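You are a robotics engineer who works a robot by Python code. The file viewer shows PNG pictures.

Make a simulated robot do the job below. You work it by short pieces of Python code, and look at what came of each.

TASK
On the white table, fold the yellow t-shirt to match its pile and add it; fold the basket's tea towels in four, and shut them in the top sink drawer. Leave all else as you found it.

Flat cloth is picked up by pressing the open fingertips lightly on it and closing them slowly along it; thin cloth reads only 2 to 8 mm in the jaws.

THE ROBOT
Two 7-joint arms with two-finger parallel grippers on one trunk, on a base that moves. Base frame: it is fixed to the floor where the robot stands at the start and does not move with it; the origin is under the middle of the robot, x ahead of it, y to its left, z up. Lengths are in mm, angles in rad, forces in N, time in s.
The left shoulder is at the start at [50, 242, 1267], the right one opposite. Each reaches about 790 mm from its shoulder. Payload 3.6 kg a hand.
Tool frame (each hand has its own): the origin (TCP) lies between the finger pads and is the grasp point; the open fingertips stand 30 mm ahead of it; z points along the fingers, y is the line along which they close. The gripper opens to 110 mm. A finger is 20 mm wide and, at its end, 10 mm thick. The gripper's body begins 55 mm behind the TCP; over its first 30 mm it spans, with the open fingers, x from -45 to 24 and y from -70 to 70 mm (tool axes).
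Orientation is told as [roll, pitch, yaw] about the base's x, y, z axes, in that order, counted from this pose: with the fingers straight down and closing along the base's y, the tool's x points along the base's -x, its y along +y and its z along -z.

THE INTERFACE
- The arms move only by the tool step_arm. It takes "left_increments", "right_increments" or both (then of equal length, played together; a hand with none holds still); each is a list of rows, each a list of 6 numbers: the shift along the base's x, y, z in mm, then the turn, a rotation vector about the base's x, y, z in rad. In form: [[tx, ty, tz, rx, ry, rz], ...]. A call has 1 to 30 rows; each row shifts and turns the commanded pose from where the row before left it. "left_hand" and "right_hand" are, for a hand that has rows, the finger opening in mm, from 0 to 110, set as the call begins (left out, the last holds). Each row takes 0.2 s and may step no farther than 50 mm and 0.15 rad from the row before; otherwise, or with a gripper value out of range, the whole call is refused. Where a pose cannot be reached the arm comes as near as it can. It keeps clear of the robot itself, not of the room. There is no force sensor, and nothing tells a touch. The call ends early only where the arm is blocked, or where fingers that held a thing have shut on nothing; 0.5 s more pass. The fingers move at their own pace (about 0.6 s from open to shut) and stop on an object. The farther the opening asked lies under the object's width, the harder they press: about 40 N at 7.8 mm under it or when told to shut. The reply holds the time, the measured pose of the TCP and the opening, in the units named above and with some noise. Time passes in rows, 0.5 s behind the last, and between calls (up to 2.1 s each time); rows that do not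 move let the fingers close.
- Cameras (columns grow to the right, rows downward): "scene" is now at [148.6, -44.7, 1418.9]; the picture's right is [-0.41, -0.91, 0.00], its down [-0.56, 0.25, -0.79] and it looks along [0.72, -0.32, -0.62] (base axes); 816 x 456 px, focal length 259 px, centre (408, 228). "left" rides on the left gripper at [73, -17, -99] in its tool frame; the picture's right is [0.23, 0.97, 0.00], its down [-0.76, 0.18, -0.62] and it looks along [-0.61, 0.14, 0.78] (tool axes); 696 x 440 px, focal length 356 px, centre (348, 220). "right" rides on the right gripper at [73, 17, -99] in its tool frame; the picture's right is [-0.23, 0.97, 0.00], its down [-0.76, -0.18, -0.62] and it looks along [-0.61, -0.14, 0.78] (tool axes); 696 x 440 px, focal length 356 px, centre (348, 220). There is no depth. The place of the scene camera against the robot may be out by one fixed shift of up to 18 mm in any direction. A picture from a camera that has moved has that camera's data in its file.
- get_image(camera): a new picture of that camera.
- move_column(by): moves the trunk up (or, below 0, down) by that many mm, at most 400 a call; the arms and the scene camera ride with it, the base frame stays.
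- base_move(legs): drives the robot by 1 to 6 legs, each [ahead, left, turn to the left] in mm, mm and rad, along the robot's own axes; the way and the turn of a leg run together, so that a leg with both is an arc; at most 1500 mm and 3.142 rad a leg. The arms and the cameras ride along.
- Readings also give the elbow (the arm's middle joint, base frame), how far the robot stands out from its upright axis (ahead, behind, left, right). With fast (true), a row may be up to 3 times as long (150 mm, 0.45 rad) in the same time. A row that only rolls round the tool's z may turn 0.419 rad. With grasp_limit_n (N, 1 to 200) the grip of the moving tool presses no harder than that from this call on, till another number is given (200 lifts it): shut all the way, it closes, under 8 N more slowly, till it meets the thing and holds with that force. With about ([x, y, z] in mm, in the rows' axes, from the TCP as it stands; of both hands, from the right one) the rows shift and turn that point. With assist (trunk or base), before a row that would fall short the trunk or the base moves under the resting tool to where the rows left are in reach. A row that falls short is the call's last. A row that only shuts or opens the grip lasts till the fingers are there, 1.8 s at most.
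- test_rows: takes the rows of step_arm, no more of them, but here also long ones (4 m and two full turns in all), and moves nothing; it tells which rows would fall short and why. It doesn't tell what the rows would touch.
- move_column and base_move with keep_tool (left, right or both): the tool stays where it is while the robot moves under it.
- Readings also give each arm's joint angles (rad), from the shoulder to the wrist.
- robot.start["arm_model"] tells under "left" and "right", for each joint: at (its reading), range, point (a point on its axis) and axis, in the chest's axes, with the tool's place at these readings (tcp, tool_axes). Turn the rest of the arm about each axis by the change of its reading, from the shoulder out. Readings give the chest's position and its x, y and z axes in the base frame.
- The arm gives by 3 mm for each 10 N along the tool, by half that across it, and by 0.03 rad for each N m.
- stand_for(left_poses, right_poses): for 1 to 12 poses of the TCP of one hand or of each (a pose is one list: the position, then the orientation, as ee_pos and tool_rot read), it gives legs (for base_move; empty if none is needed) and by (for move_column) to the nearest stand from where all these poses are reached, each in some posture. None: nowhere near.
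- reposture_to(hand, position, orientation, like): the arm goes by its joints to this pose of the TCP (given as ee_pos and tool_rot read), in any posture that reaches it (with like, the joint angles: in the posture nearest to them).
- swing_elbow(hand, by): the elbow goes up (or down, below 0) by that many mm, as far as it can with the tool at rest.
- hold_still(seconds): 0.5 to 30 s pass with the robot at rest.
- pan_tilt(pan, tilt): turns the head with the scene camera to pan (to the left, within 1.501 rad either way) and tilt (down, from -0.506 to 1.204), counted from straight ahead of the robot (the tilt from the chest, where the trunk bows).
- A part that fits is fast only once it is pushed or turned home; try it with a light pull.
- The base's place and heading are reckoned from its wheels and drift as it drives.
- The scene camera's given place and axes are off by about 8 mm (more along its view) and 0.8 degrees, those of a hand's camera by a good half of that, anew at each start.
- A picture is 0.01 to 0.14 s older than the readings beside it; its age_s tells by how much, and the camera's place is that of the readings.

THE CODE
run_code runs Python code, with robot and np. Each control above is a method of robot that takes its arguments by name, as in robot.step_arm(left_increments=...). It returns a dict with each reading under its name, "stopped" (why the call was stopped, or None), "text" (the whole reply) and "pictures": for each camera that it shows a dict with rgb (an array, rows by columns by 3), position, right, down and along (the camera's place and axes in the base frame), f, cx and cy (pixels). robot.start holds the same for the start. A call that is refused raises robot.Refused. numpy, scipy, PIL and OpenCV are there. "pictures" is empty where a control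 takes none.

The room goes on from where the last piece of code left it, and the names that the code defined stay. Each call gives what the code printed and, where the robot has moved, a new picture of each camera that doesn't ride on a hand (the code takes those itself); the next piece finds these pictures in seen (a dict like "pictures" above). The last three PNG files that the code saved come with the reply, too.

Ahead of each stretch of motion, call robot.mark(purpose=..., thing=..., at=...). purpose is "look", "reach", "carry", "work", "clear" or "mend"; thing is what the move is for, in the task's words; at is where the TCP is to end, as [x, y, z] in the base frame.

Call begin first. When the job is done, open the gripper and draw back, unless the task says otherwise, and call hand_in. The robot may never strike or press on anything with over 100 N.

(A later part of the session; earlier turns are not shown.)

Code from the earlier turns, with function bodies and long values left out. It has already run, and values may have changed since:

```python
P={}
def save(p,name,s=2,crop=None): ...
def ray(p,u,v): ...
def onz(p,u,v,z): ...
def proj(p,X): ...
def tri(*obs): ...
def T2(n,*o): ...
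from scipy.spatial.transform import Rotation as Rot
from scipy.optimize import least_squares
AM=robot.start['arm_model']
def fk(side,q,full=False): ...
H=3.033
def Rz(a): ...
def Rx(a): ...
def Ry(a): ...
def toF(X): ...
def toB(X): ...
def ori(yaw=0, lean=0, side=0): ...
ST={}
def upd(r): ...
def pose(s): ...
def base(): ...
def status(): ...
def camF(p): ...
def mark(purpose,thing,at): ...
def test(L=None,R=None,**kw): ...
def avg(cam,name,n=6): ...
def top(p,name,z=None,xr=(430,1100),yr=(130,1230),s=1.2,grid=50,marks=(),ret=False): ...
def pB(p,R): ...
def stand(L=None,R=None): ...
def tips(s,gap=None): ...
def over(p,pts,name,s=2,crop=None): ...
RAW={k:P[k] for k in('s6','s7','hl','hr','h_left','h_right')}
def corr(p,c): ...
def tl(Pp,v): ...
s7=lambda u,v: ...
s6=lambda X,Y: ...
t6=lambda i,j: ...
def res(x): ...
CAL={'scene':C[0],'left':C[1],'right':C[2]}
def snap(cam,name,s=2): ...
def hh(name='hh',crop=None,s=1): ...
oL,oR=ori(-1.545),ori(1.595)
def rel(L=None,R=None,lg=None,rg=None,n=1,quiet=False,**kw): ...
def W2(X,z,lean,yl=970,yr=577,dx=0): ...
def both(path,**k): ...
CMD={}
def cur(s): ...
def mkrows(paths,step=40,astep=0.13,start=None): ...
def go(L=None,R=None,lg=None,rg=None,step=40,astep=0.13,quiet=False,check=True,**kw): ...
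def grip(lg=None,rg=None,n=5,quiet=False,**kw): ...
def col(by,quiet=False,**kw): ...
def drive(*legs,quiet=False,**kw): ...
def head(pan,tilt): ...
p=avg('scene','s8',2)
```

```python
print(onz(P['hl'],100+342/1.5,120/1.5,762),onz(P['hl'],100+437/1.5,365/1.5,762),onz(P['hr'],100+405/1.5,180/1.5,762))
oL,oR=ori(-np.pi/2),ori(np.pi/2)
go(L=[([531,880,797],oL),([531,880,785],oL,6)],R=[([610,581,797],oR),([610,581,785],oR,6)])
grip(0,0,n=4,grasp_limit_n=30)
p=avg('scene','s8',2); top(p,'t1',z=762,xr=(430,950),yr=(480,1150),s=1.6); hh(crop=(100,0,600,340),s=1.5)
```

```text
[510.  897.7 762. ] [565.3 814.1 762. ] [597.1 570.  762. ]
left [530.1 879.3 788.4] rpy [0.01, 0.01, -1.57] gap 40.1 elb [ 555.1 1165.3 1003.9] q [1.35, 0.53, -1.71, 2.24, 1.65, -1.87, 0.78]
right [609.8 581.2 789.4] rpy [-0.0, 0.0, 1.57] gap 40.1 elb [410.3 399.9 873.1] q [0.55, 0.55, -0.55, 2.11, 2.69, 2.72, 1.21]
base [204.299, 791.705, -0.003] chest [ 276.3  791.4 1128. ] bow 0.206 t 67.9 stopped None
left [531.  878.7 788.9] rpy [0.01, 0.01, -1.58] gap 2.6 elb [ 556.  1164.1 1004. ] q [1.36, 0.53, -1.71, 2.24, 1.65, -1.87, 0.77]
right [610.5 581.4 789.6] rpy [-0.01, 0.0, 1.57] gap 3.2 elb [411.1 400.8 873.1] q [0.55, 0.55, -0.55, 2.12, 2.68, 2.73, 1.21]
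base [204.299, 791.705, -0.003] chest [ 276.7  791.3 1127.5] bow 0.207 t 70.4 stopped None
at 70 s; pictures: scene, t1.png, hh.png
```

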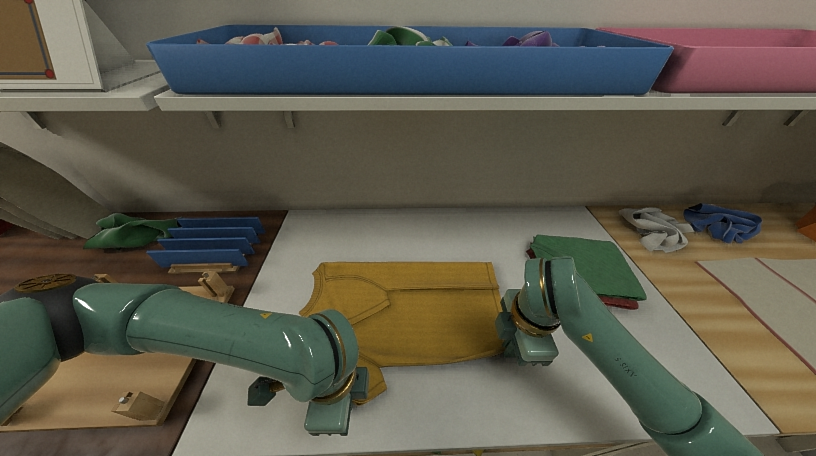

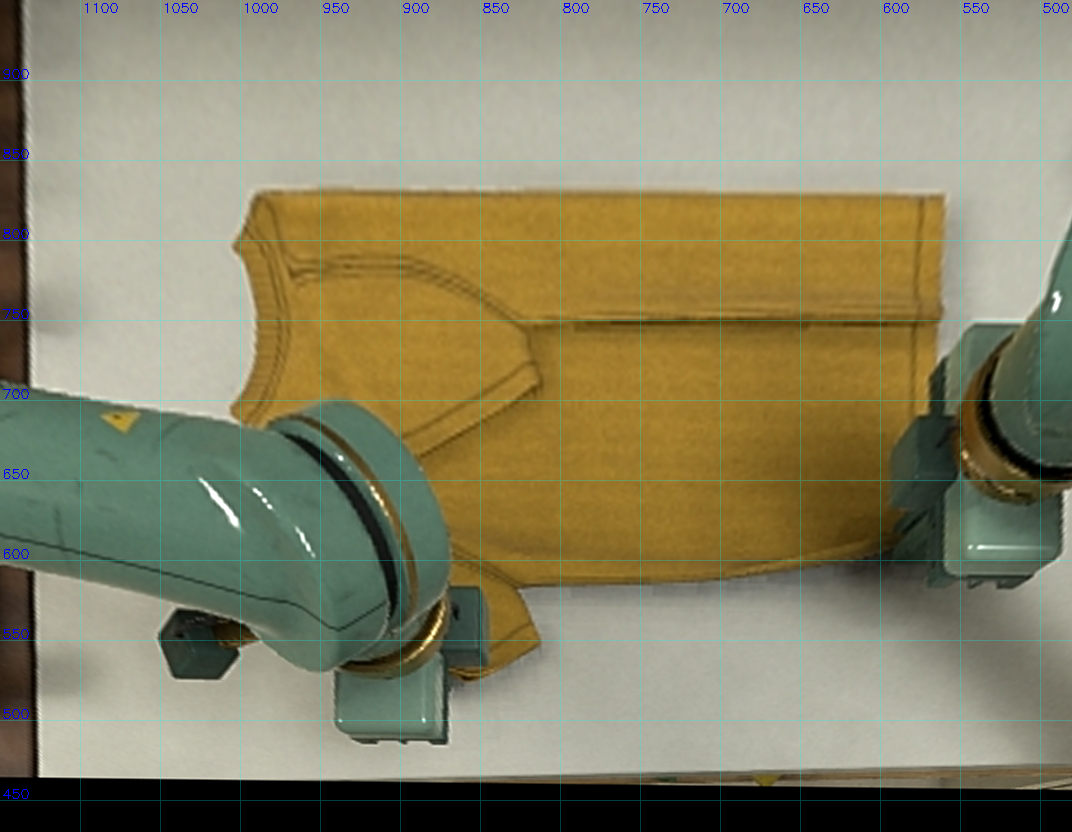

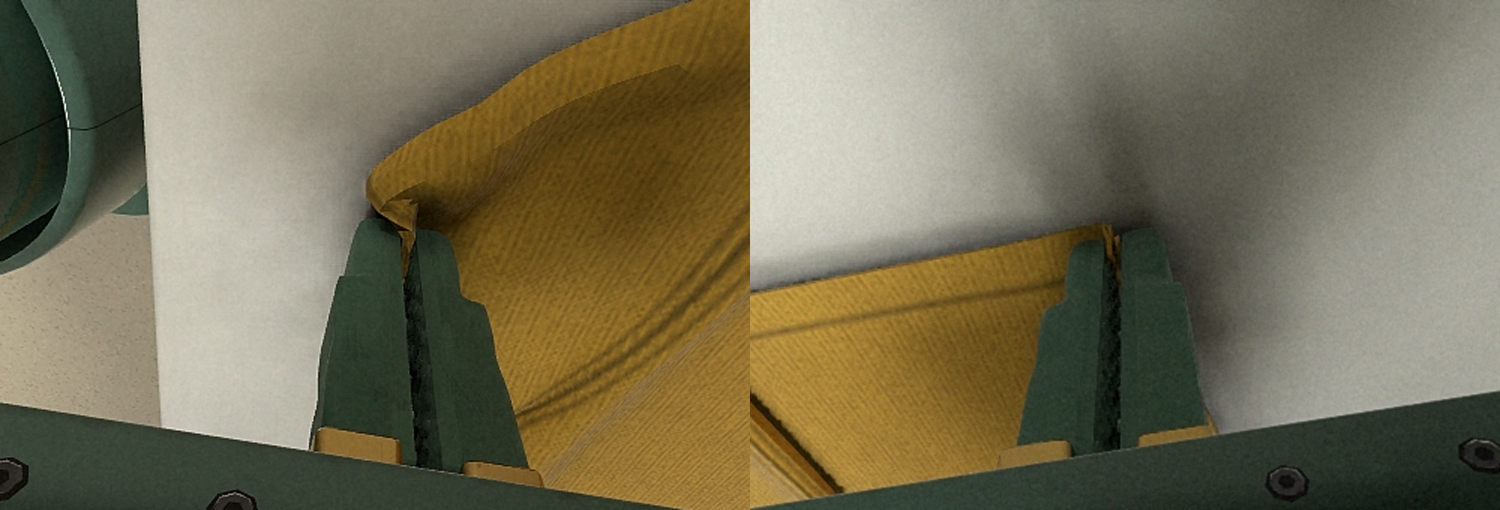

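```python
def tipw(tip,R,st=None):
    w=(np.array(tip,float)-R[:,2]*30,R); return w+(st,) if st else w
def arc(X0,Xf,Xe,Y,yaw,ze,l1,n=8,k=0.85,z0=759,l0=0):
    out=[]; s=Xf-X0
    for i in range(1,n+1):
        t=i/n; th=np.pi*t; X=X0+(Xe-X0)*(1-np.cos(th))/2
        out.append(tipw([X,Y,z0+(ze-z0)*t+k*abs(s)*np.sin(th)],ori(yaw,l0+(l1-l0)*t**2)))
    return out
for l1 in (-0.4,-0.25,-0.1,0):
    A=arc(531,656,776,880,-np.pi/2,773,l1); B=arc(610,656,697,581,np.pi/2,769,l1)
    t=test(A,B); print(l1,t[:150])
    if 'every' in t: break
mark('work','yellow t-shirt',A[-1][0])
go(A,B,step=22)
p=avg('scene','s8',2); top(p,'t1',z=764,xr=(430,950),yr=(480,1150),s=1.6); hh(crop=(100,0,600,340),s=1.5)
```

```text
-0.4 right hand would fall short: row 6, 8 (row 6: joint 5, 6 at its end (1 is at the shoulder); short by 7.0 mm and 0.035 rad; another posture of the arm 
-0.25 every row is in reach
left [782.8 879.7 801.6] rpy [-0.24, 0.01, -1.58] gap 2.6 elb [ 597.  1046.8 1032. ] q [1.47, 0.14, -1.44, 0.87, 2.1, -1.99, -0.2]
right [705.1 580.8 797.2] rpy [0.25, -0.0, 1.57] gap 3.1 elb [507.9 435.5 922. ] q [0.94, 0.43, -0.69, 1.51, 2.8, 2.83, 0.97]
base [204.299, 791.705, -0.003] chest [ 278.4  791.4 1127.3] bow 0.208 t 75.3 stopped None
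at 75 s; pictures: scene, t1.png, hh.png
```

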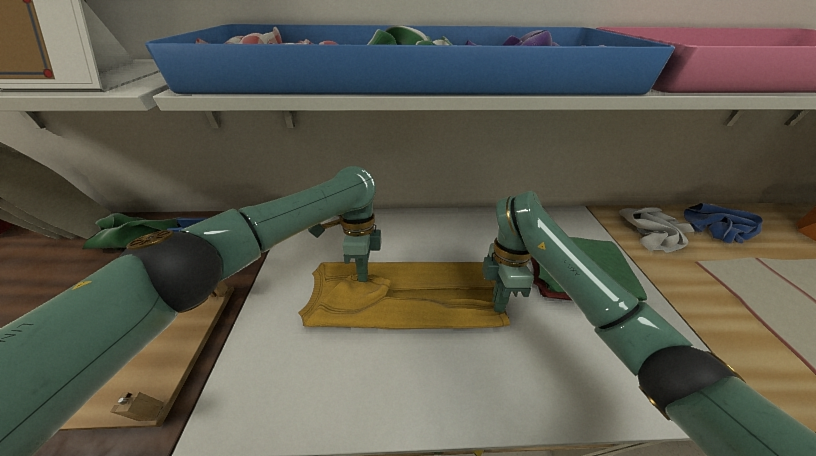

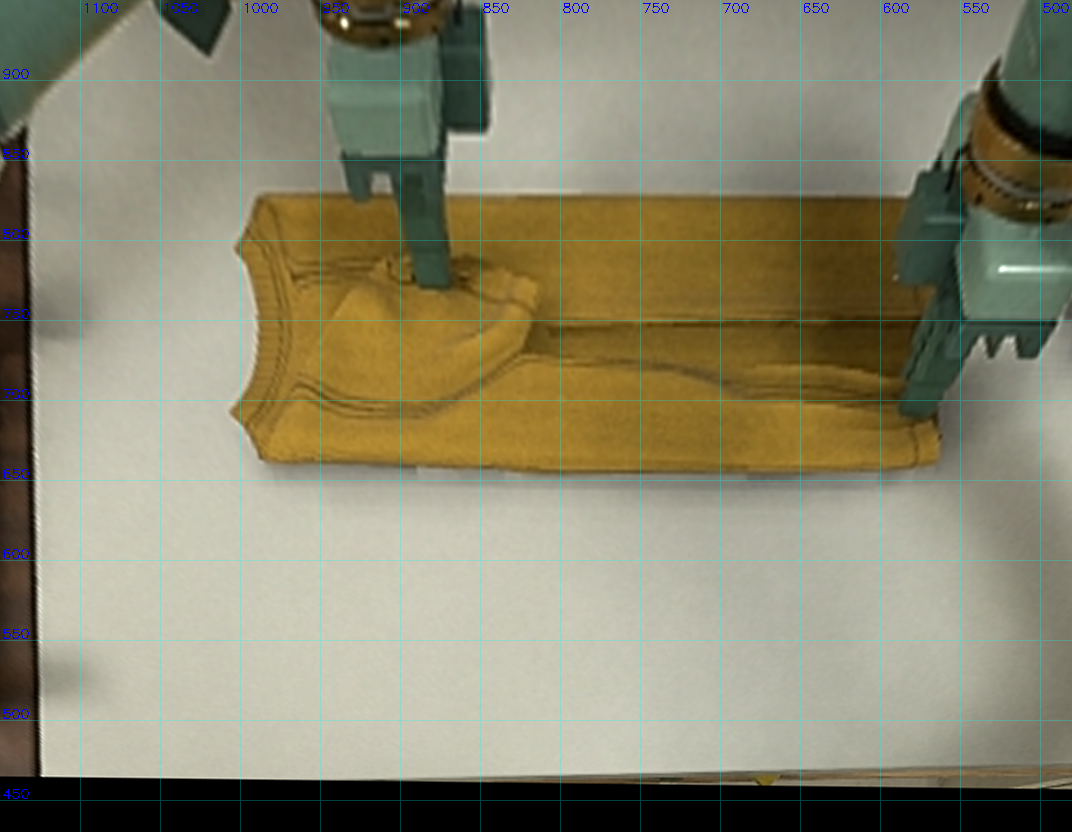

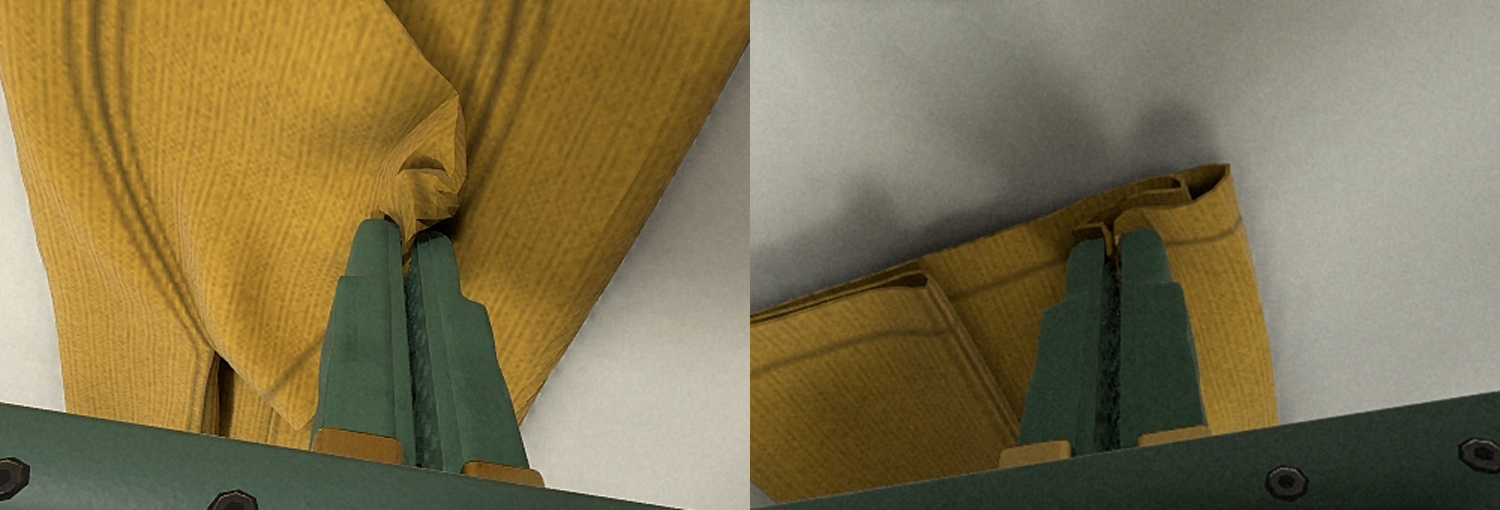

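```python
mark('clear','yellow t-shirt',[760,1000,880])
pl,Rl=cur('left'); pr,Rr=cur('right')
go(L=[(pl+[0,0,1],Rl),(pl+[2,0,2],Rl),(pl+[4,0,3],Rl),(pl+[25,0,5],Rl,12),(pl+[30,0,40],Rl)],R=[(pr+[0,0,1],Rr),(pr+[2,0,2],Rr),(pr+[4,0,3],Rr),(pr+[22,0,4],Rr,12),(pr+[25,0,40],Rr)],lg=30,rg=30,quiet=True)
go(L=[([740,1040,880],ori(-1.3,0.1))],R=[([700,520,860],ori(1.3,0.1))])
p=avg('scene','s8',3); top(p,'t1',z=766,xr=(600,950),yr=(480,1100),s=2.2); hh(crop=(0,0,696,340),s=1.2)
```

```text
Traceback (most recent call last):
  File "code30", line 3, in <module>
    go(L=[(pl+[0,0,1],Rl),(pl+[2,0,2],Rl),(pl+[4,0,3],Rl),(pl+[25,0,5],Rl,12),(pl+[30,0,40],Rl)],R=[(pr+[0,0,1],Rr),(pr+[2,0,2],Rr),(pr+[4,0,3],Rr),(pr+[22,0,4],Rr,12),(pr+[25,0,40],Rr)],lg=30,rg=30,quiet=True)
    ~~^^^^^^^^^^^^^^^^^^^^^^^^^^^^^^^^^^^^^^^^^^^^^^^^^^^^^^^^^^^^^^^^^^^^^^^^^^^^^^^^^^^^^^^^^^^^^^^^^^^^^^^^^^^^^^^^^^^^^^^^^^^^^^^^^^^^^^^^^^^^^^^^^^^^^^^^^^^^^^^^^^^^^^^^^^^^^^^^^^^^^^^^^^^^^^^^^^^^^^^^^^^^
  File "code22", line 24, in go
    if 'every row is in reach' not in t: raise RuntimeError(t)
                                         ^^^^^^^^^^^^^^^^^^^^^
RuntimeError: right hand would fall short: row 5 (row 5: joint 5, 6 at its end (1 is at the shoulder); short by 6.0 mm and 0.0 rad; another posture of the arm reaches the last pose; with assist the robot looks for a place from which the rows are in reach)
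at 75 s; pictures: scene
```

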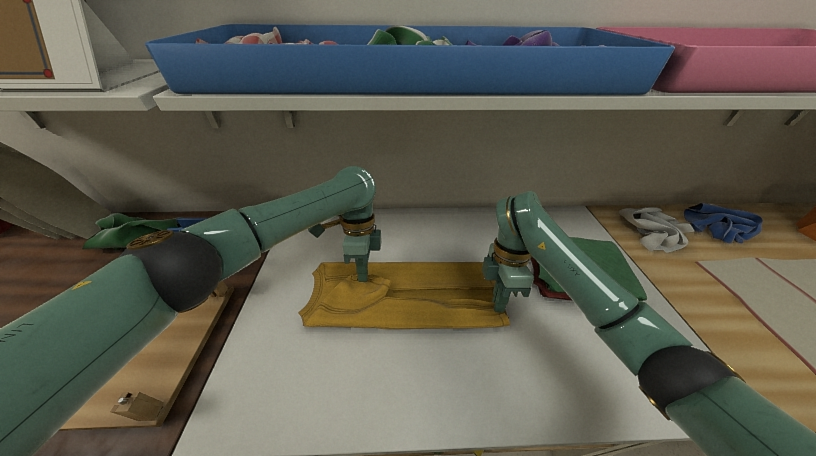

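```python
go(L=[(pl+[0,0,1],Rl),(pl+[2,0,2],Rl),(pl+[4,0,3],Rl),(pl+[25,0,5],Rl,12),(pl+[25,0,40],ori(-np.pi/2,-0.1)),([740,1040,880],ori(-1.3,0.1))],R=[(pr+[0,0,1],Rr),(pr+[2,0,2],Rr),(pr+[4,0,3],Rr),(pr+[22,0,4],Rr,12),(pr+[22,0,40],ori(np.pi/2,-0.1)),([700,520,860],ori(1.3,0.1))],lg=30,rg=30)
p=avg('scene','s8',3); top(p,'t1',z=766,xr=(600,950),yr=(480,1100),s=2.2); hh(crop=(0,0,696,340),s=1.2)
```

```text
left [ 739.7 1039.7  878.9] rpy [0.1, -0.02, -1.3] gap 30.4 elb [ 519.8 1247.7 1071.9] q [1.53, 0.85, -1.41, 1.77, 1.9, -1.83, 0.19]
right [700.1 519.4 859.1] rpy [-0.09, -0.03, 1.3] gap 29.9 elb [463.  385.2 913.9] q [0.78, 0.59, -0.42, 1.92, 2.71, 2.79, 1.21]
base [204.299, 791.705, -0.003] chest [ 278.7  791.5 1127. ] bow 0.209 t 78.3 stopped None
at 78 s; pictures: scene, t1.png, hh.png
```

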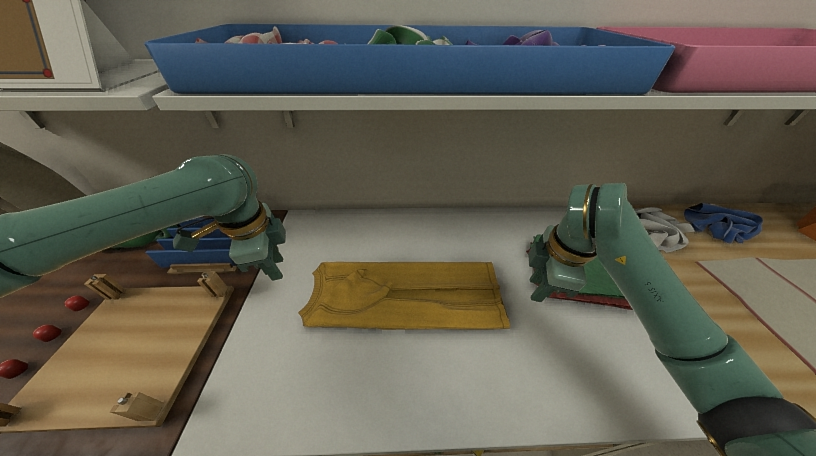

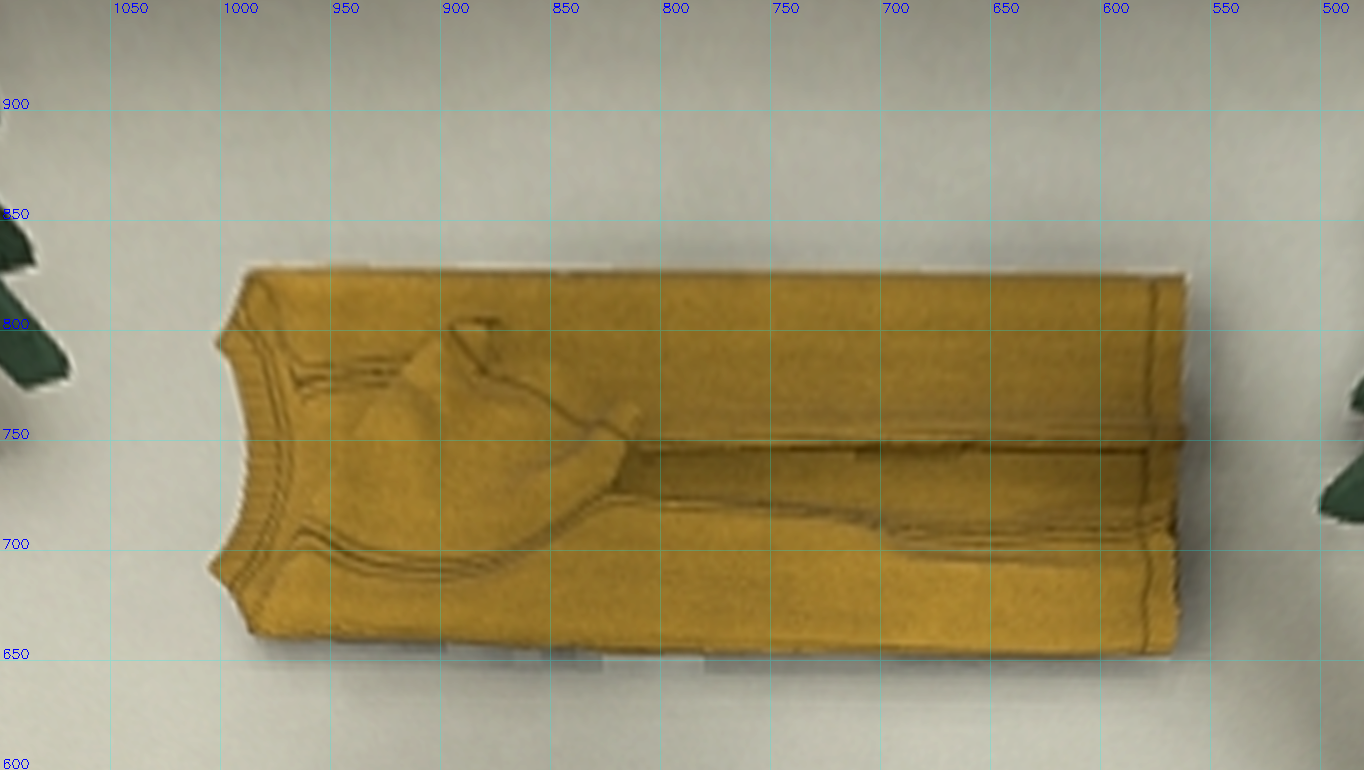

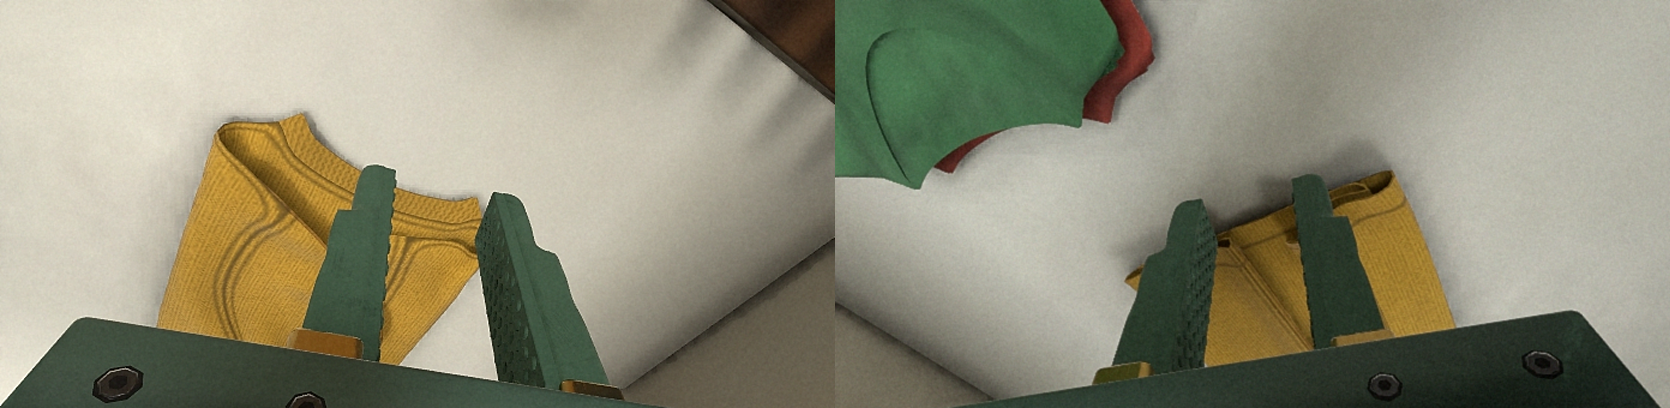

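```python
def chest():
    return toF(ST['chest position']), Rz(-H)@np.array(ST['chest axes']).T
def chest_at(bx,by,z,h=0):
    zs=[1000,1122,1223,1269,1407,1650]; xs=[125,75,41.7,30.5,8,0]; bs=[.34,.213,.117,.084,.022,0]
    R=Rz(h)@Ry(np.interp(z,zs,bs)); return np.array([bx,by,z])+Rz(h)@[np.interp(z,zs,xs),0,0],R
LIM=np.array(AM['left']['range'])
def ik(s,p,R,q0,ch=None,w=3.0):
    c,Rc=ch or chest(); pl=Rc.T@(np.array(p)-c); Rl=Rc.T@R; q0=np.clip(q0,LIM[:,0]+1e-3,LIM[:,1]-1e-3)
    def f(q):
        a,b=fk(s,q); return np.r_[a-pl,200*Rot.from_matrix(b@Rl.T).as_rotvec(),w*(q-q0)]
    r=least_squares(f,q0,bounds=(LIM[:,0],LIM[:,1]),max_nfev=60); return r.x,np.linalg.norm(r.fun[:6])
def follow(s,path,q0,ch=None,show=True):
    q=np.array(q0,float); out=[]; c,Rc=ch or chest()
    for w in path:
        a,b=fk(s,q); p0=c+Rc@a; Ra=Rc@b; rv=Rot.from_matrix(w[1]@Ra.T).as_rotvec(); n=int(max(1,np.linalg.norm(np.array(w[0])-p0)/60,np.linalg.norm(rv)/0.3))
        for i in range(1,n+1): q,e=ik(s,p0+(np.array(w[0])-p0)*i/n,Rot.from_rotvec(rv*i/n).as_matrix()@Ra,q,ch)
        pts=fk(s,q,True)[2]; out.append((q,e))
        if show: print(np.round(w[0]),'err %.0f'%e,np.round(q,2).tolist(),'elb',np.round(c+Rc@pts[3]),'wr',np.round(c+Rc@pts[5]))
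    return out
S6=corr(RAW['s6'],CAL['scene']); S4=corr(P['s4'],CAL['scene'])
print('pile',tri((P['hr'],(919-835)/1.2,188/1.2),(S6,*proj(RAW['s6'],[903,470,750]))),tri((P['hr'],(1081-835)/1.2,126/1.2),(S6,*proj(RAW['s6'],[788,476,750]))))
top(S6,'t1',z=790,xr=(650,950),yr=(200,550),s=3)
ch=chest_at(204,690,1127)
print('left'); follow('left',[([750,575,830],ori(0,.1)),([750,575,789],ori(0,.1)),([750,780,910],ori(0,.1,-0.7)),([750,985,805],ori(0,.1,-0.6))],ST['left_joint angles'],ch)
qm=[1.3,0.7,-1.3,1.9,1.9,-1.9,1.5]
for y0,y1 in((0,np.pi),(0,-np.pi),(np.pi,0),(-np.pi,0)):
    print('right',y0,y1)
    o=follow('right',[([600,500,880],ori(0)),([700,700,850],ori(y0/2)),([742,790,789],ori(y0)),([680,720,1000],ori(y0))],qm,ch)
    follow('right',[([680,560,1000],ori(y0)),([680,550,1000],ori((y0+y1)/2)),([680,500,1000],ori(y1)),([790,460,1000],ori(y1,0,1.3)),([790,270,830],ori(y1,0,0.8))],o[-1][0],chest_at(204,520,1127))
```

```text
pile (array([881.8, 460.7, 771.2]), [array([-3.6,  1. ]), array([-0.3,  0.6])]) (array([763.1, 473.6, 786.5]), [array([ 1.5, -1.1]), array([-0. , -0.4])])
left
[750 575 830] err 0 [1.56, -0.27, -1.61, 0.84, 1.82, -1.68, 1.65] elb [ 582.  820. 1060.] wr [ 731.  575. 1019.]
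[750 575 789] err 0 [1.49, -0.31, -1.64, 0.74, 1.75, -1.59, 1.57] elb [ 572.  809. 1039.] wr [731. 575. 978.]
[750 780 910] err 0 [1.36, 0.69, -1.2, 1.67, 2.01, -1.29, 1.15] elb [ 536. 1110. 1028.] wr [ 736.  902. 1055.]
[750 985 805] err 0 [1.13, 0.97, -1.11, 1.42, 2.19, -1.36, 0.58] elb [ 462. 1174. 1013.] wr [ 734. 1092.  961.]
right 0 3.141592653589793
[600 500 880] err 0 [1.46, 0.88, -1.41, 2.25, 2.02, -1.99, 2.0] elb [ 508.  226. 1060.] wr [ 600.  500. 1070.]
[700 700 850] err 0 [1.48, 0.15, -1.44, 1.48, 1.92, -1.98, 1.95] elb [ 596.  430. 1035.] wr [ 700.  700. 1040.]
[742 790 789] err 0 [1.42, -0.27, -1.47, 0.75, 1.73, -1.75, 1.57] elb [ 572.  560. 1024.] wr [742. 790. 979.]
[ 680  720 1000] err 0 [1.89, 0.12, -1.49, 1.52, 2.36, -2.05, 2.11] elb [ 608.  441. 1160.] wr [ 680.  720. 1190.]
[ 680  560 1000] err 0 [1.89, 0.08, -1.49, 1.49, 2.36, -2.05, 2.11] elb [ 608.  281. 1160.] wr [ 680.  560. 1190.]
[ 680  550 1000] err 0 [1.64, 0.06, -1.18, 1.52, 2.41, -2.53, 0.84] elb [ 608.  288. 1090.] wr [ 680.  550. 1190.]
[ 680  500 1000] err 0 [1.53, 0.16, -1.05, 1.66, 2.64, -2.86, -0.47] elb [ 602.  253. 1060.] wr [ 680.  500. 1190.]
[ 790  460 1000] err 0 [1.05, -0.34, 0.48, 1.39, 2.14, -2.85, -1.47] elb [537. 370. 945.] wr [ 790.  277. 1051.]
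[790 270 830] err 0 [0.96, 0.07, 0.43, 1.12, 1.88, -2.86, -1.95] elb [527. 246. 914.] wr [790. 134. 962.]
right 0 -3.141592653589793
[600 500 880] err 0 [1.46, 0.88, -1.41, 2.25, 2.02, -1.99, 2.0] elb [ 508.  226. 1060.] wr [ 600.  500. 1070.]
[700 700 850] err 0 [1.48, 0.15, -1.44, 1.48, 1.92, -1.98, 1.95] elb [ 596.  430. 1035.] wr [ 700.  700. 1040.]
[742 790 789] err 0 [1.42, -0.27, -1.47, 0.75, 1.73, -1.75, 1.57] elb [ 572.  560. 1024.] wr [742. 790. 979.]
[ 680  720 1000] err 0 [1.89, 0.12, -1.49, 1.52, 2.36, -2.05, 2.11] elb [ 608.  441. 1160.] wr [ 680.  720. 1190.]
[ 680  560 1000] err 0 [1.89, 0.08, -1.49, 1.49, 2.36, -2.05, 2.11] elb [ 608.  281. 1160.] wr [ 680.  560. 1190.]
[ 680  550 1000] err 0 [2.49, -0.08, -2.26, 1.52, 2.81, -1.24, 3.0] elb [ 542.  327. 1312.] wr [ 680.  550. 1190.]
[ 680  500 1000] err 180 [2.51, 0.34, -2.57, 2.14, 2.86, 0.09, 3.0] elb [ 536.  188. 1304.] wr [ 625.  365. 1093.]
[ 790  460 1000] err 86 [1.43, 0.77, -1.46, 1.68, 2.86, -0.46, 3.0] elb [ 526.   81. 1043.] wr [ 724.  289. 1004.]
[790 270 830] err 56 [1.67, 0.9, -2.01, 1.36, 2.86, -0.84, 3.0] elb [ 508.   50. 1087.] wr [745. 133. 943.]
right 3.141592653589793 0
[600 500 880] err 0 [1.46, 0.88, -1.41, 2.25, 2.02, -1.99, 2.0] elb [ 508.  226. 1060.] wr [ 600.  500. 1070.]
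[700 700 850] err 0 [1.34, 0.12, -1.25, 1.48, 1.88, -2.2, 0.45] elb [583. 439. 997.] wr [ 700.  700. 1040.]
[742 790 789] err 0 [1.31, -0.3, -1.2, 0.75, 1.51, -1.89, -1.57] elb [ 560.  566. 1001.] wr [742. 790. 979.]
[ 680  720 1000] err 0 [1.76, 0.1, -1.34, 1.52, 2.36, -2.26, -0.9] elb [ 610.  447. 1125.] wr [ 680.  720. 1190.]
[ 680  560 1000] err 0 [1.77, 0.06, -1.34, 1.49, 2.35, -2.26, -0.9] elb [ 610.  287. 1126.] wr [ 680.  560. 1190.]
[ 680  550 1000] err 0 [2.02, 0.12, -1.65, 1.52, 2.4, -1.85, 0.41] elb [ 601.  272. 1196.] wr [ 680.  550. 1190.]
[ 680  500 1000] err 0 [2.31, 0.2, -2.01, 1.66, 2.51, -1.47, 1.69] elb [ 571.  244. 1270.] wr [ 680.  500. 1190.]
[ 790  460 1000] err 0 [1.48, 0.65, -1.31, 1.39, 2.81, -1.06, 0.54] elb [ 552.  112. 1051.] wr [ 790.  277. 1051.]
[790 270 830] err 0 [1.42, 0.81, -1.49, 1.12, 2.65, -1.36, 0.41] elb [ 519.   73. 1043.] wr [790. 134. 962.]
right -3.141592653589793 0
[600 500 880] err 0 [1.46, 0.88, -1.41, 2.25, 2.02, -1.99, 2.0] elb [ 508.  226. 1060.] wr [ 600.  500. 1070.]
[700 700 850] err 0 [2.16, -0.1, -2.39, 1.48, 2.46, -0.98, 3.0] elb [ 590.  501. 1219.] wr [ 700.  700. 1040.]
[742 790 789] err 164 [1.91, -0.04, -2.55, 1.51, 2.86, 0.17, 3.0] elb [ 608.  478. 1139.] wr [677. 639. 908.]
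[ 680  720 1000] err 187 [2.53, 0.2, -2.57, 2.16, 2.86, 0.25, 3.0] elb [ 539.  402. 1316.] wr [ 608.  565. 1087.]
[ 680  560 1000] err 189 [2.53, 0.17, -2.57, 2.16, 2.86, 0.28, 3.0] elb [ 540.  240. 1317.] wr [ 606.  401. 1086.]
[ 680  550 1000] err 0 [2.53, -0.11, -2.31, 1.52, 2.86, -1.21, 2.95] elb [ 535.  335. 1318.] wr [ 680.  550. 1190.]
[ 680  500 1000] err 0 [2.29, 0.2, -1.99, 1.66, 2.5, -1.49, 1.71] elb [ 573.  242. 1265.] wr [ 680.  500. 1190.]
[ 790  460 1000] err 0 [1.46, 0.65, -1.29, 1.39, 2.79, -1.07, 0.55] elb [ 552.  113. 1048.] wr [ 790.  277. 1051.]
[790 270 830] err 0 [1.41, 0.81, -1.46, 1.12, 2.63, -1.37, 0.42] elb [ 518.   73. 1040.] wr [790. 134. 962.]
at 78 s; pictures: t1.png
```

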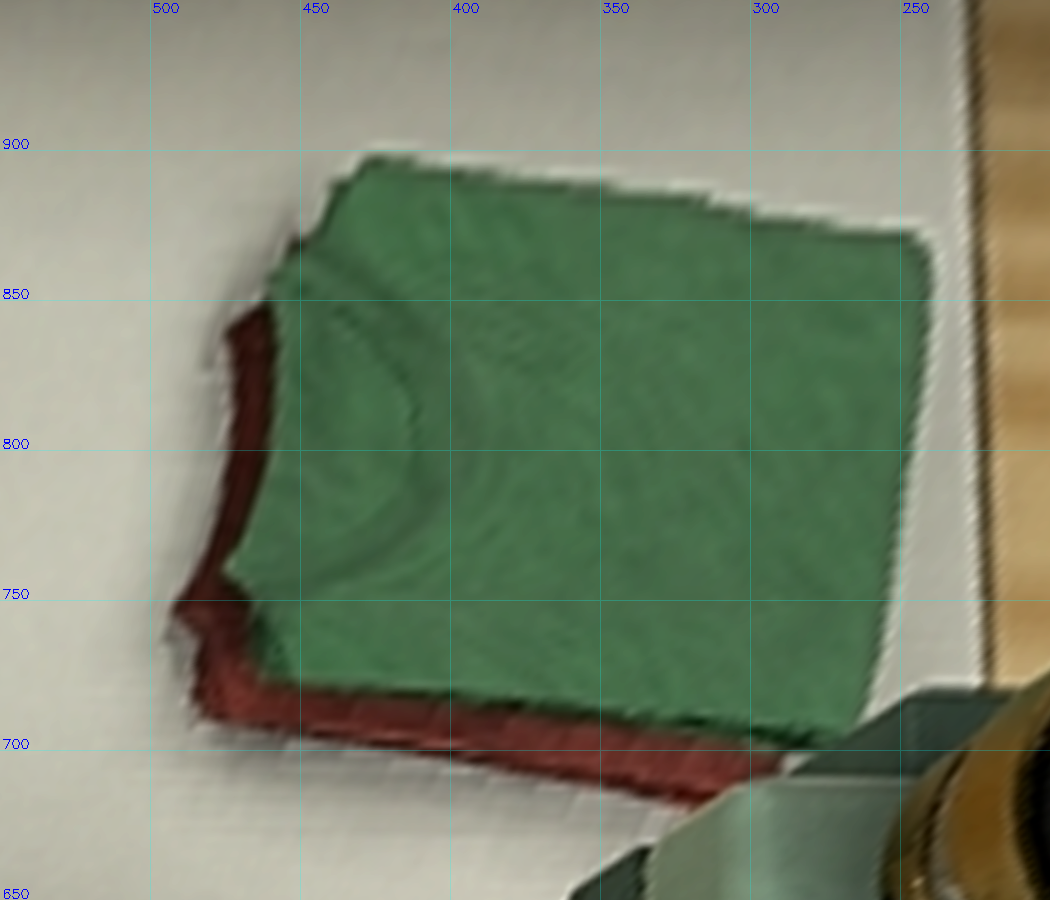

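```python
def repost(s,p,R,like,dry=False):
    q1,e=ik(s,p,R,like,w=1.0); q0=np.array(ST[s+'_joint angles']); c,Rc=chest()
    if dry:
        print(np.round(q1,2).tolist(),e)
        for t in np.linspace(0,1,9):
            a,b=fk(s,q0+(q1-q0)*t); print(np.round(c+Rc@a+30*(Rc@b)[:,2]),end=' ')
        print(); return
    b=pB(p,R); r=upd(robot.reposture_to(hand=s,position=b[:3],orientation=b[3:],like=[float(x) for x in q1])); CMD.pop(s,None); status(); return r
mark('clear','yellow t-shirt',[570,400,880])
go(R=[([580,430,870],ori(1.2,0.15))])
repost('right',[570,400,880],ori(1.2,0.0),[1.2,0.9,-1.2,2.2,1.9,-1.9,0.8],dry=True)
```

```text
left [ 739.6 1040.   879.3] rpy [0.09, -0.02, -1.3] gap 30.4 elb [ 520.9 1247.7 1072.8] q [1.53, 0.85, -1.41, 1.77, 1.91, -1.84, 0.19]
right [579.6 430.3 869.4] rpy [-0.14, -0.06, 1.21] gap 29.9 elb [326.6 325.3 906.9] q [0.22, 0.79, 0.14, 2.34, 2.86, 2.78, 1.21]
base [204.299, 791.705, -0.003] chest [ 278.4  791.5 1127.1] bow 0.208 t 79.6 stopped None
[1.2, 1.54, -1.17, 2.23, 1.97, -1.73, 0.03] 0.011278710605956992
[584. 431. 840.] [689. 367. 905.] [ 767.  371. 1020.] [ 794.  445. 1123.] [ 772.  552. 1156.] [ 721.  632. 1102.] [664. 634. 995.] [614. 547. 893.] [570. 400. 850.]
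at 80 s; pictures: scene
```

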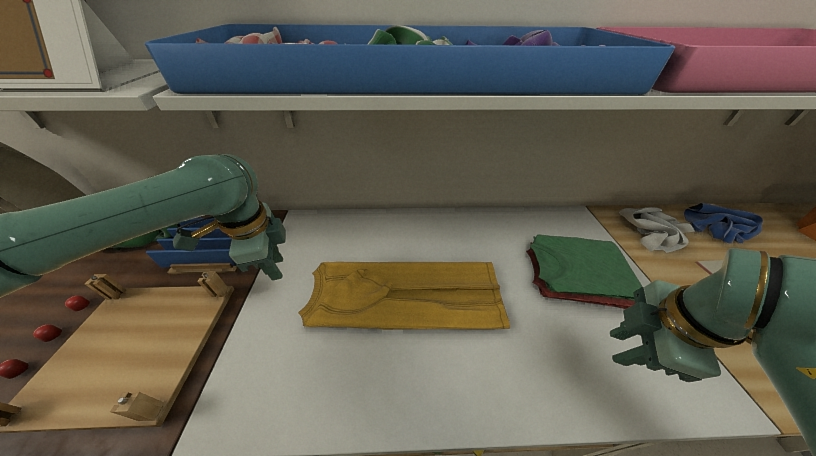

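```python
repost('right',[560,420,890],ori(1.57,0.0),[1.2,0.9,-1.2,2.2,1.9,-1.9,0.8])
mark('reach','yellow t-shirt',[749,572,830])
drive([0,-100,0],quiet=True)
go(L=[([749,700,865],ori(-0.3,.1)),([749,572,830],ori(0,.08))],lg=40)
p=avg('scene','s8',2); top(p,'t1',z=766,xr=(600,950),yr=(480,1100),s=1.5); p=snap('left','hl',0); over(p,tips('left'),'hl',1.5)
```

```text
left [ 739.7 1039.7  879.4] rpy [0.09, -0.02, -1.3] gap 30.4 elb [ 519.8 1247.7 1072.9] q [1.53, 0.85, -1.41, 1.76, 1.91, -1.84, 0.19]
right [559.5 420.1 889.4] rpy [0.0, 0.0, 1.57] gap 29.9 elb [ 335.2  238.8 1108. ] q [0.95, 1.52, -0.9, 2.31, 2.0, -1.79, -0.23]
base [204.299, 791.705, -0.003] chest [ 277.9  791.3 1128. ] bow 0.207 t 85.7 stopped None
left [748.2 572.9 829.9] rpy [-0.0, -0.08, -0.0] gap 40.5 elb [ 580.   815.5 1063. ] q [1.57, -0.29, -1.63, 0.8, 1.86, -1.68, 1.63]
right [559.9 321.5 889.3] rpy [0.0, 0.0, 1.57] gap 29.9 elb [ 335.7  140.4 1108.1] q [0.95, 1.52, -0.9, 2.31, 2.0, -1.79, -0.23]
base [199.985, 691.95, -0.002] chest [ 277.4  691.9 1128. ] bow 0.207 t 90.6 stopped None
at 91 s; pictures: scene, t1.png, hl.png
```

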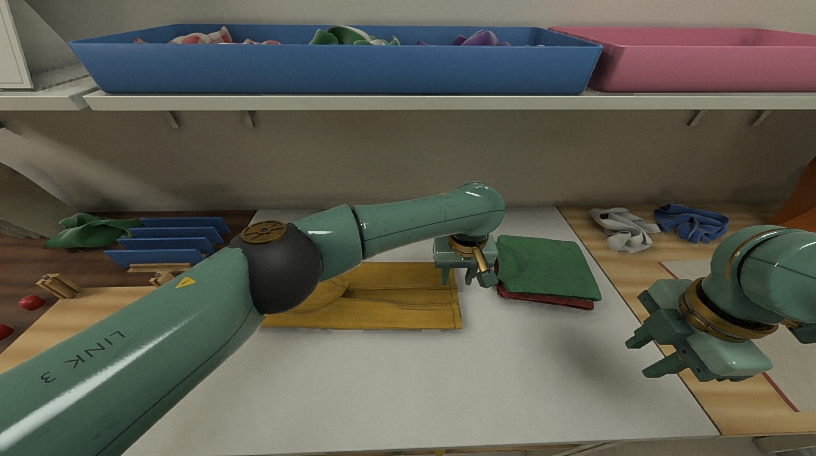

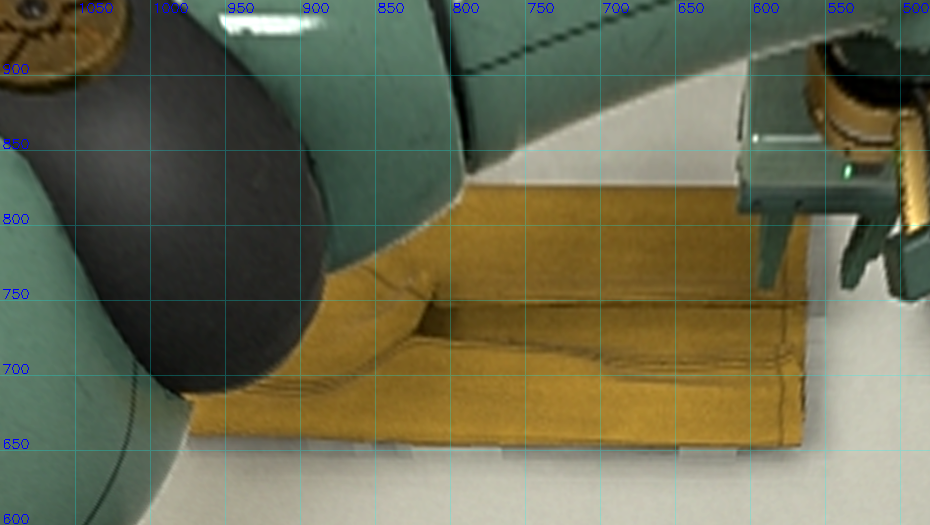

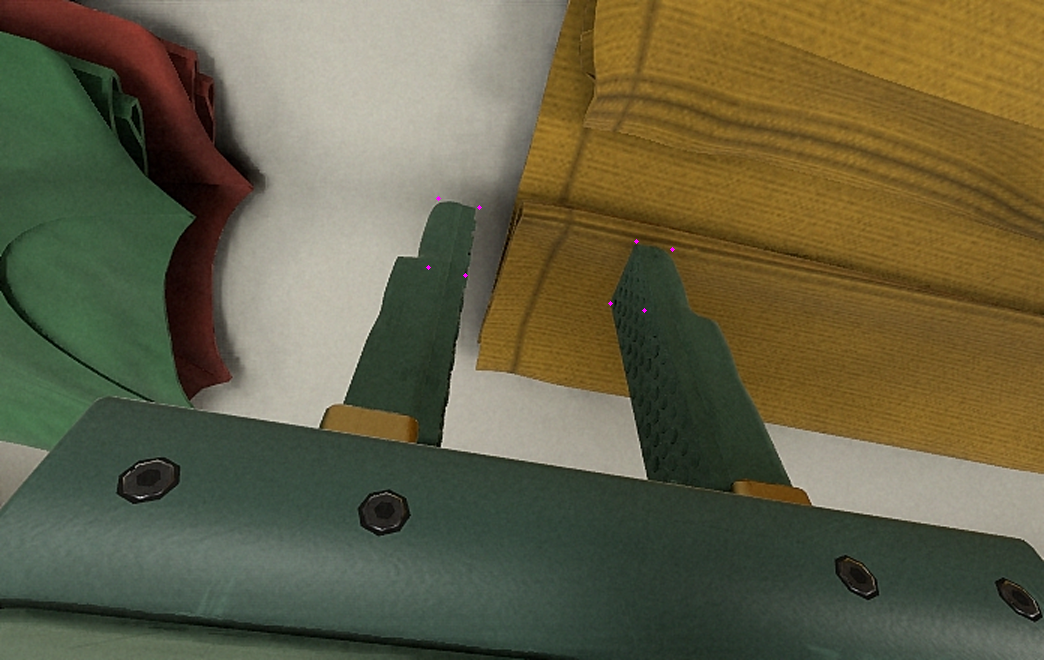

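```python
e=onz(P['hl'],520/1.5,205/1.5,768); print(e,onz(P['hl'],477/1.5,370/1.5,766),onz(P['hl'],585/1.5,127/1.5,768))
Rl=ori(0,.05); X=e[0]+2; Y=e[1]+10
go(L=[tipw([X,Y,770],Rl),tipw([X,Y,756],Rl,6)])
grip(0,None,n=4,grasp_limit_n=30)
p=snap('left','hl',0); over(p,[],'hl',1.5)
```

```text
[755.2 565.2 768. ] [834.7 565.4 766. ] [727.4 577.2 768. ]
left [754.9 575.4 791.3] rpy [0.0, -0.06, -0.0] gap 40.6 elb [ 563.5  791.5 1043. ] q [1.48, -0.37, -1.63, 0.58, 1.8, -1.61, 1.47]
right [559.4 321.4 889.6] rpy [-0.0, 0.0, 1.57] gap 29.9 elb [ 335.7  140.4 1108.1] q [0.95, 1.52, -0.9, 2.31, 2.0, -1.79, -0.23]
base [199.985, 691.95, -0.002] chest [ 276.4  691.9 1128.3] bow 0.206 t 91.7 stopped None
left [755.2 574.9 791.3] rpy [0.0, -0.06, -0.0] gap 3.2 elb [ 563.7  790.9 1042. ] q [1.48, -0.38, -1.62, 0.57, 1.8, -1.61, 1.46]
right [559.2 321.5 889.8] rpy [-0.0, 0.0, 1.57] gap 29.9 elb [ 335.7  140.4 1108.1] q [0.95, 1.52, -0.9, 2.31, 2.0, -1.79, -0.23]
base [199.985, 691.95, -0.002] chest [ 276.4  692.  1128.1] bow 0.206 t 93.8 stopped None
at 94 s; pictures: scene, hl.png
```

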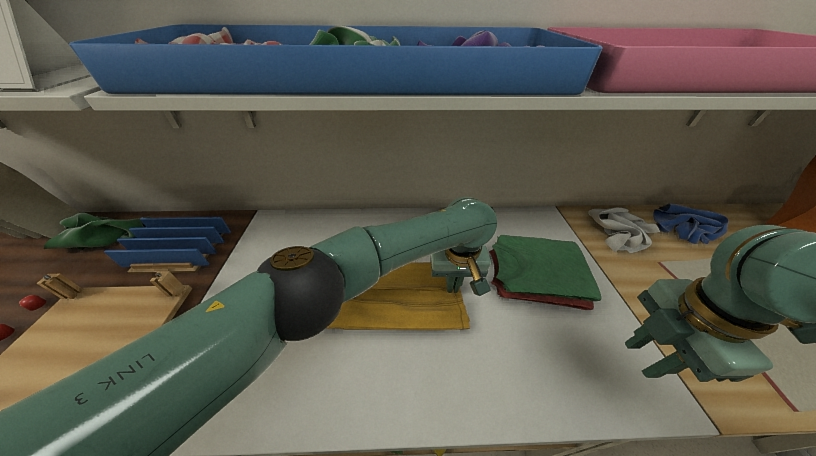

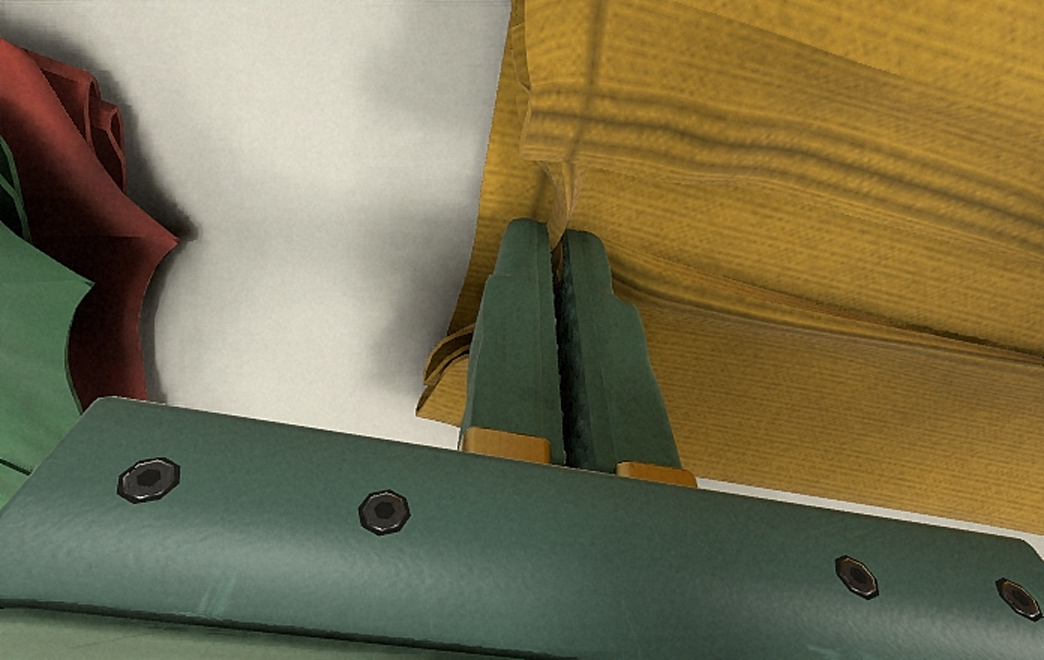

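```python
mark('work','yellow t-shirt',[752,960,810])
go(L=[tipw([757,583,790],Rl),tipw([757,600,820],ori(0,.05,-0.1))],step=20)
p=snap('left','hl',0); over(p,[],'hl',1.2); p=avg('scene','s8',3); save(p,'c1',6,(320,230,520,350))
```

```text
left [754.5 602.9 850.1] rpy [-0.1, -0.05, -0.0] gap 3.1 elb [ 597.1  869.8 1062.9] q [1.57, -0.11, -1.54, 1.02, 1.88, -1.68, 1.64]
right [559.7 321.  889.4] rpy [0.0, -0.0, 1.57] gap 29.9 elb [ 335.7  140.4 1108.1] q [0.95, 1.52, -0.9, 2.31, 2.0, -1.79, -0.23]
base [199.985, 691.95, -0.002] chest [ 277.5  691.4 1128. ] bow 0.207 t 95.2 stopped None
at 95 s; pictures: scene, hl.png, c1.png
```

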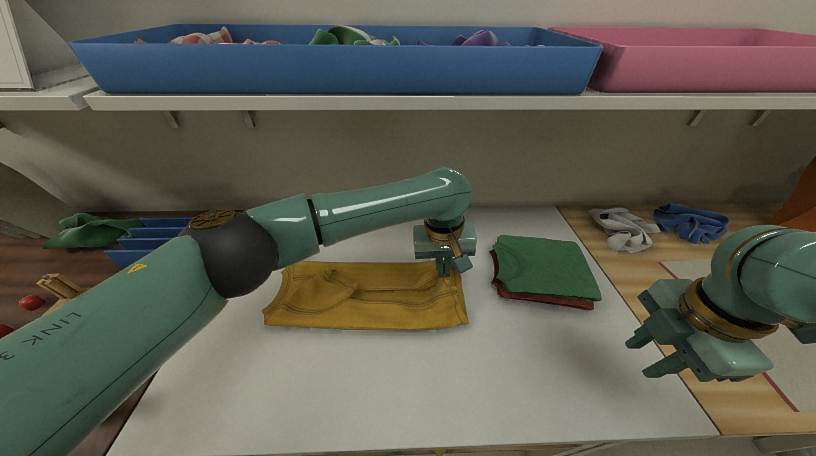

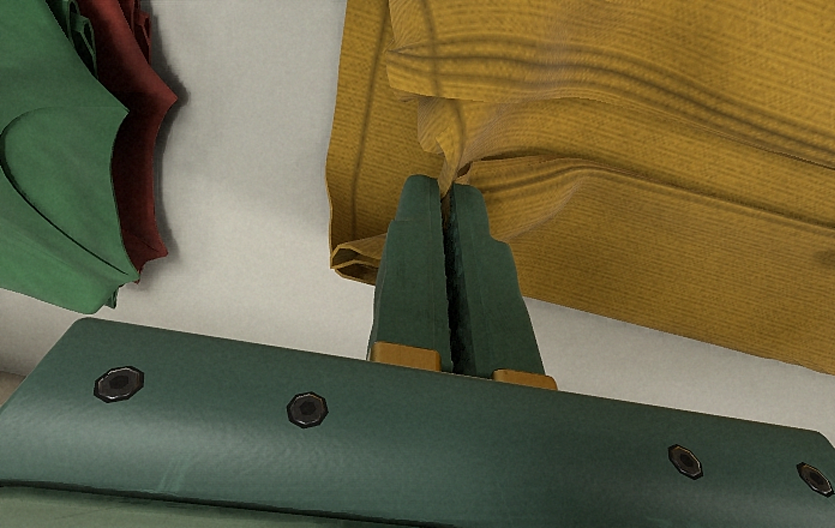

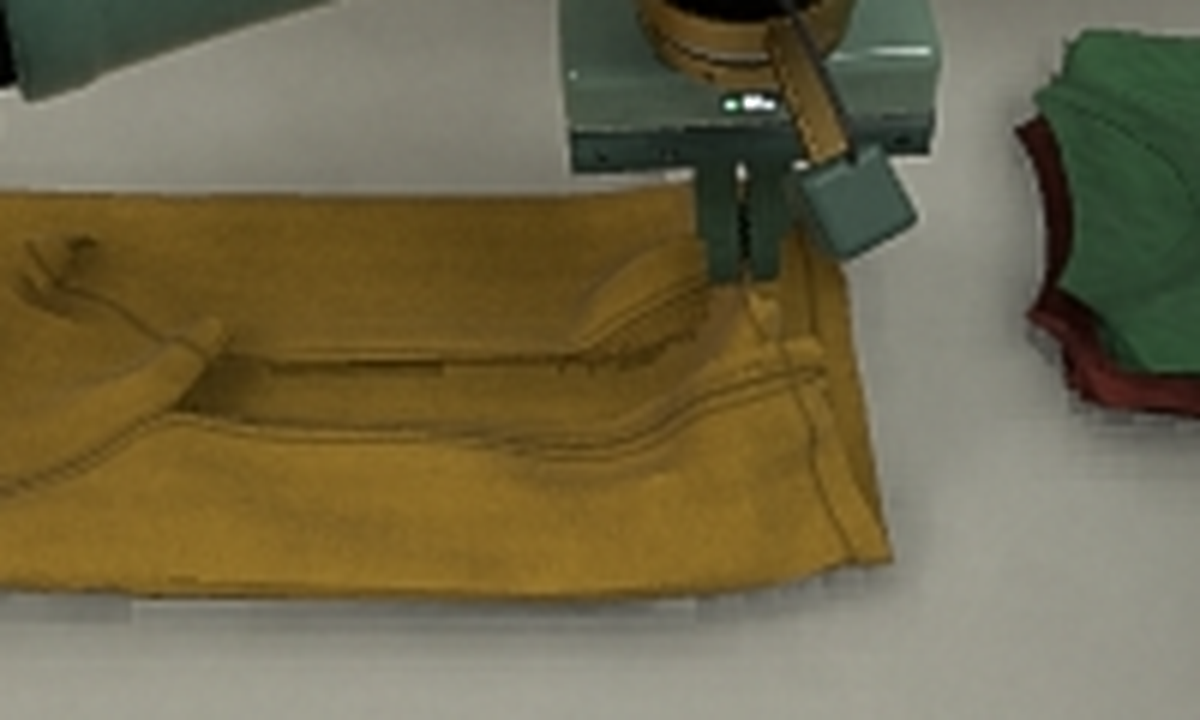

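```python
mark('mend','yellow t-shirt',[753,588,790])
go(L=[tipw([757,582,792],Rl),tipw([757,568,772],Rl,12)],step=20,quiet=True)
go(L=[tipw([757,568,773],Rl),tipw([757,568,775],Rl),tipw([755,572,785],Rl),tipw([753,586,790],ori(0,0.02))],lg=42)
p=snap('left','hl',0); over(p,tips('left'),'hl',1.5); top(p,'t1',z=762,xr=(680,860),yr=(500,700),s=4,grid=20,marks=tips('left'))
```

```text
left [751.8 587.1 820.3] rpy [0.0, -0.03, -0.0] gap 42.2 elb [ 579.6  819.7 1056.1] q [1.54, -0.28, -1.6, 0.75, 1.88, -1.7, 1.57]
right [559.8 321.3 889.7] rpy [0.0, -0.0, 1.57] gap 29.9 elb [ 335.7  140.4 1108.1] q [0.95, 1.52, -0.9, 2.31, 2.0, -1.79, -0.23]
base [199.985, 691.95, -0.002] chest [ 277.2  691.9 1128.6] bow 0.207 t 98.0 stopped None
at 98 s; pictures: scene, hl.png, t1.png
```

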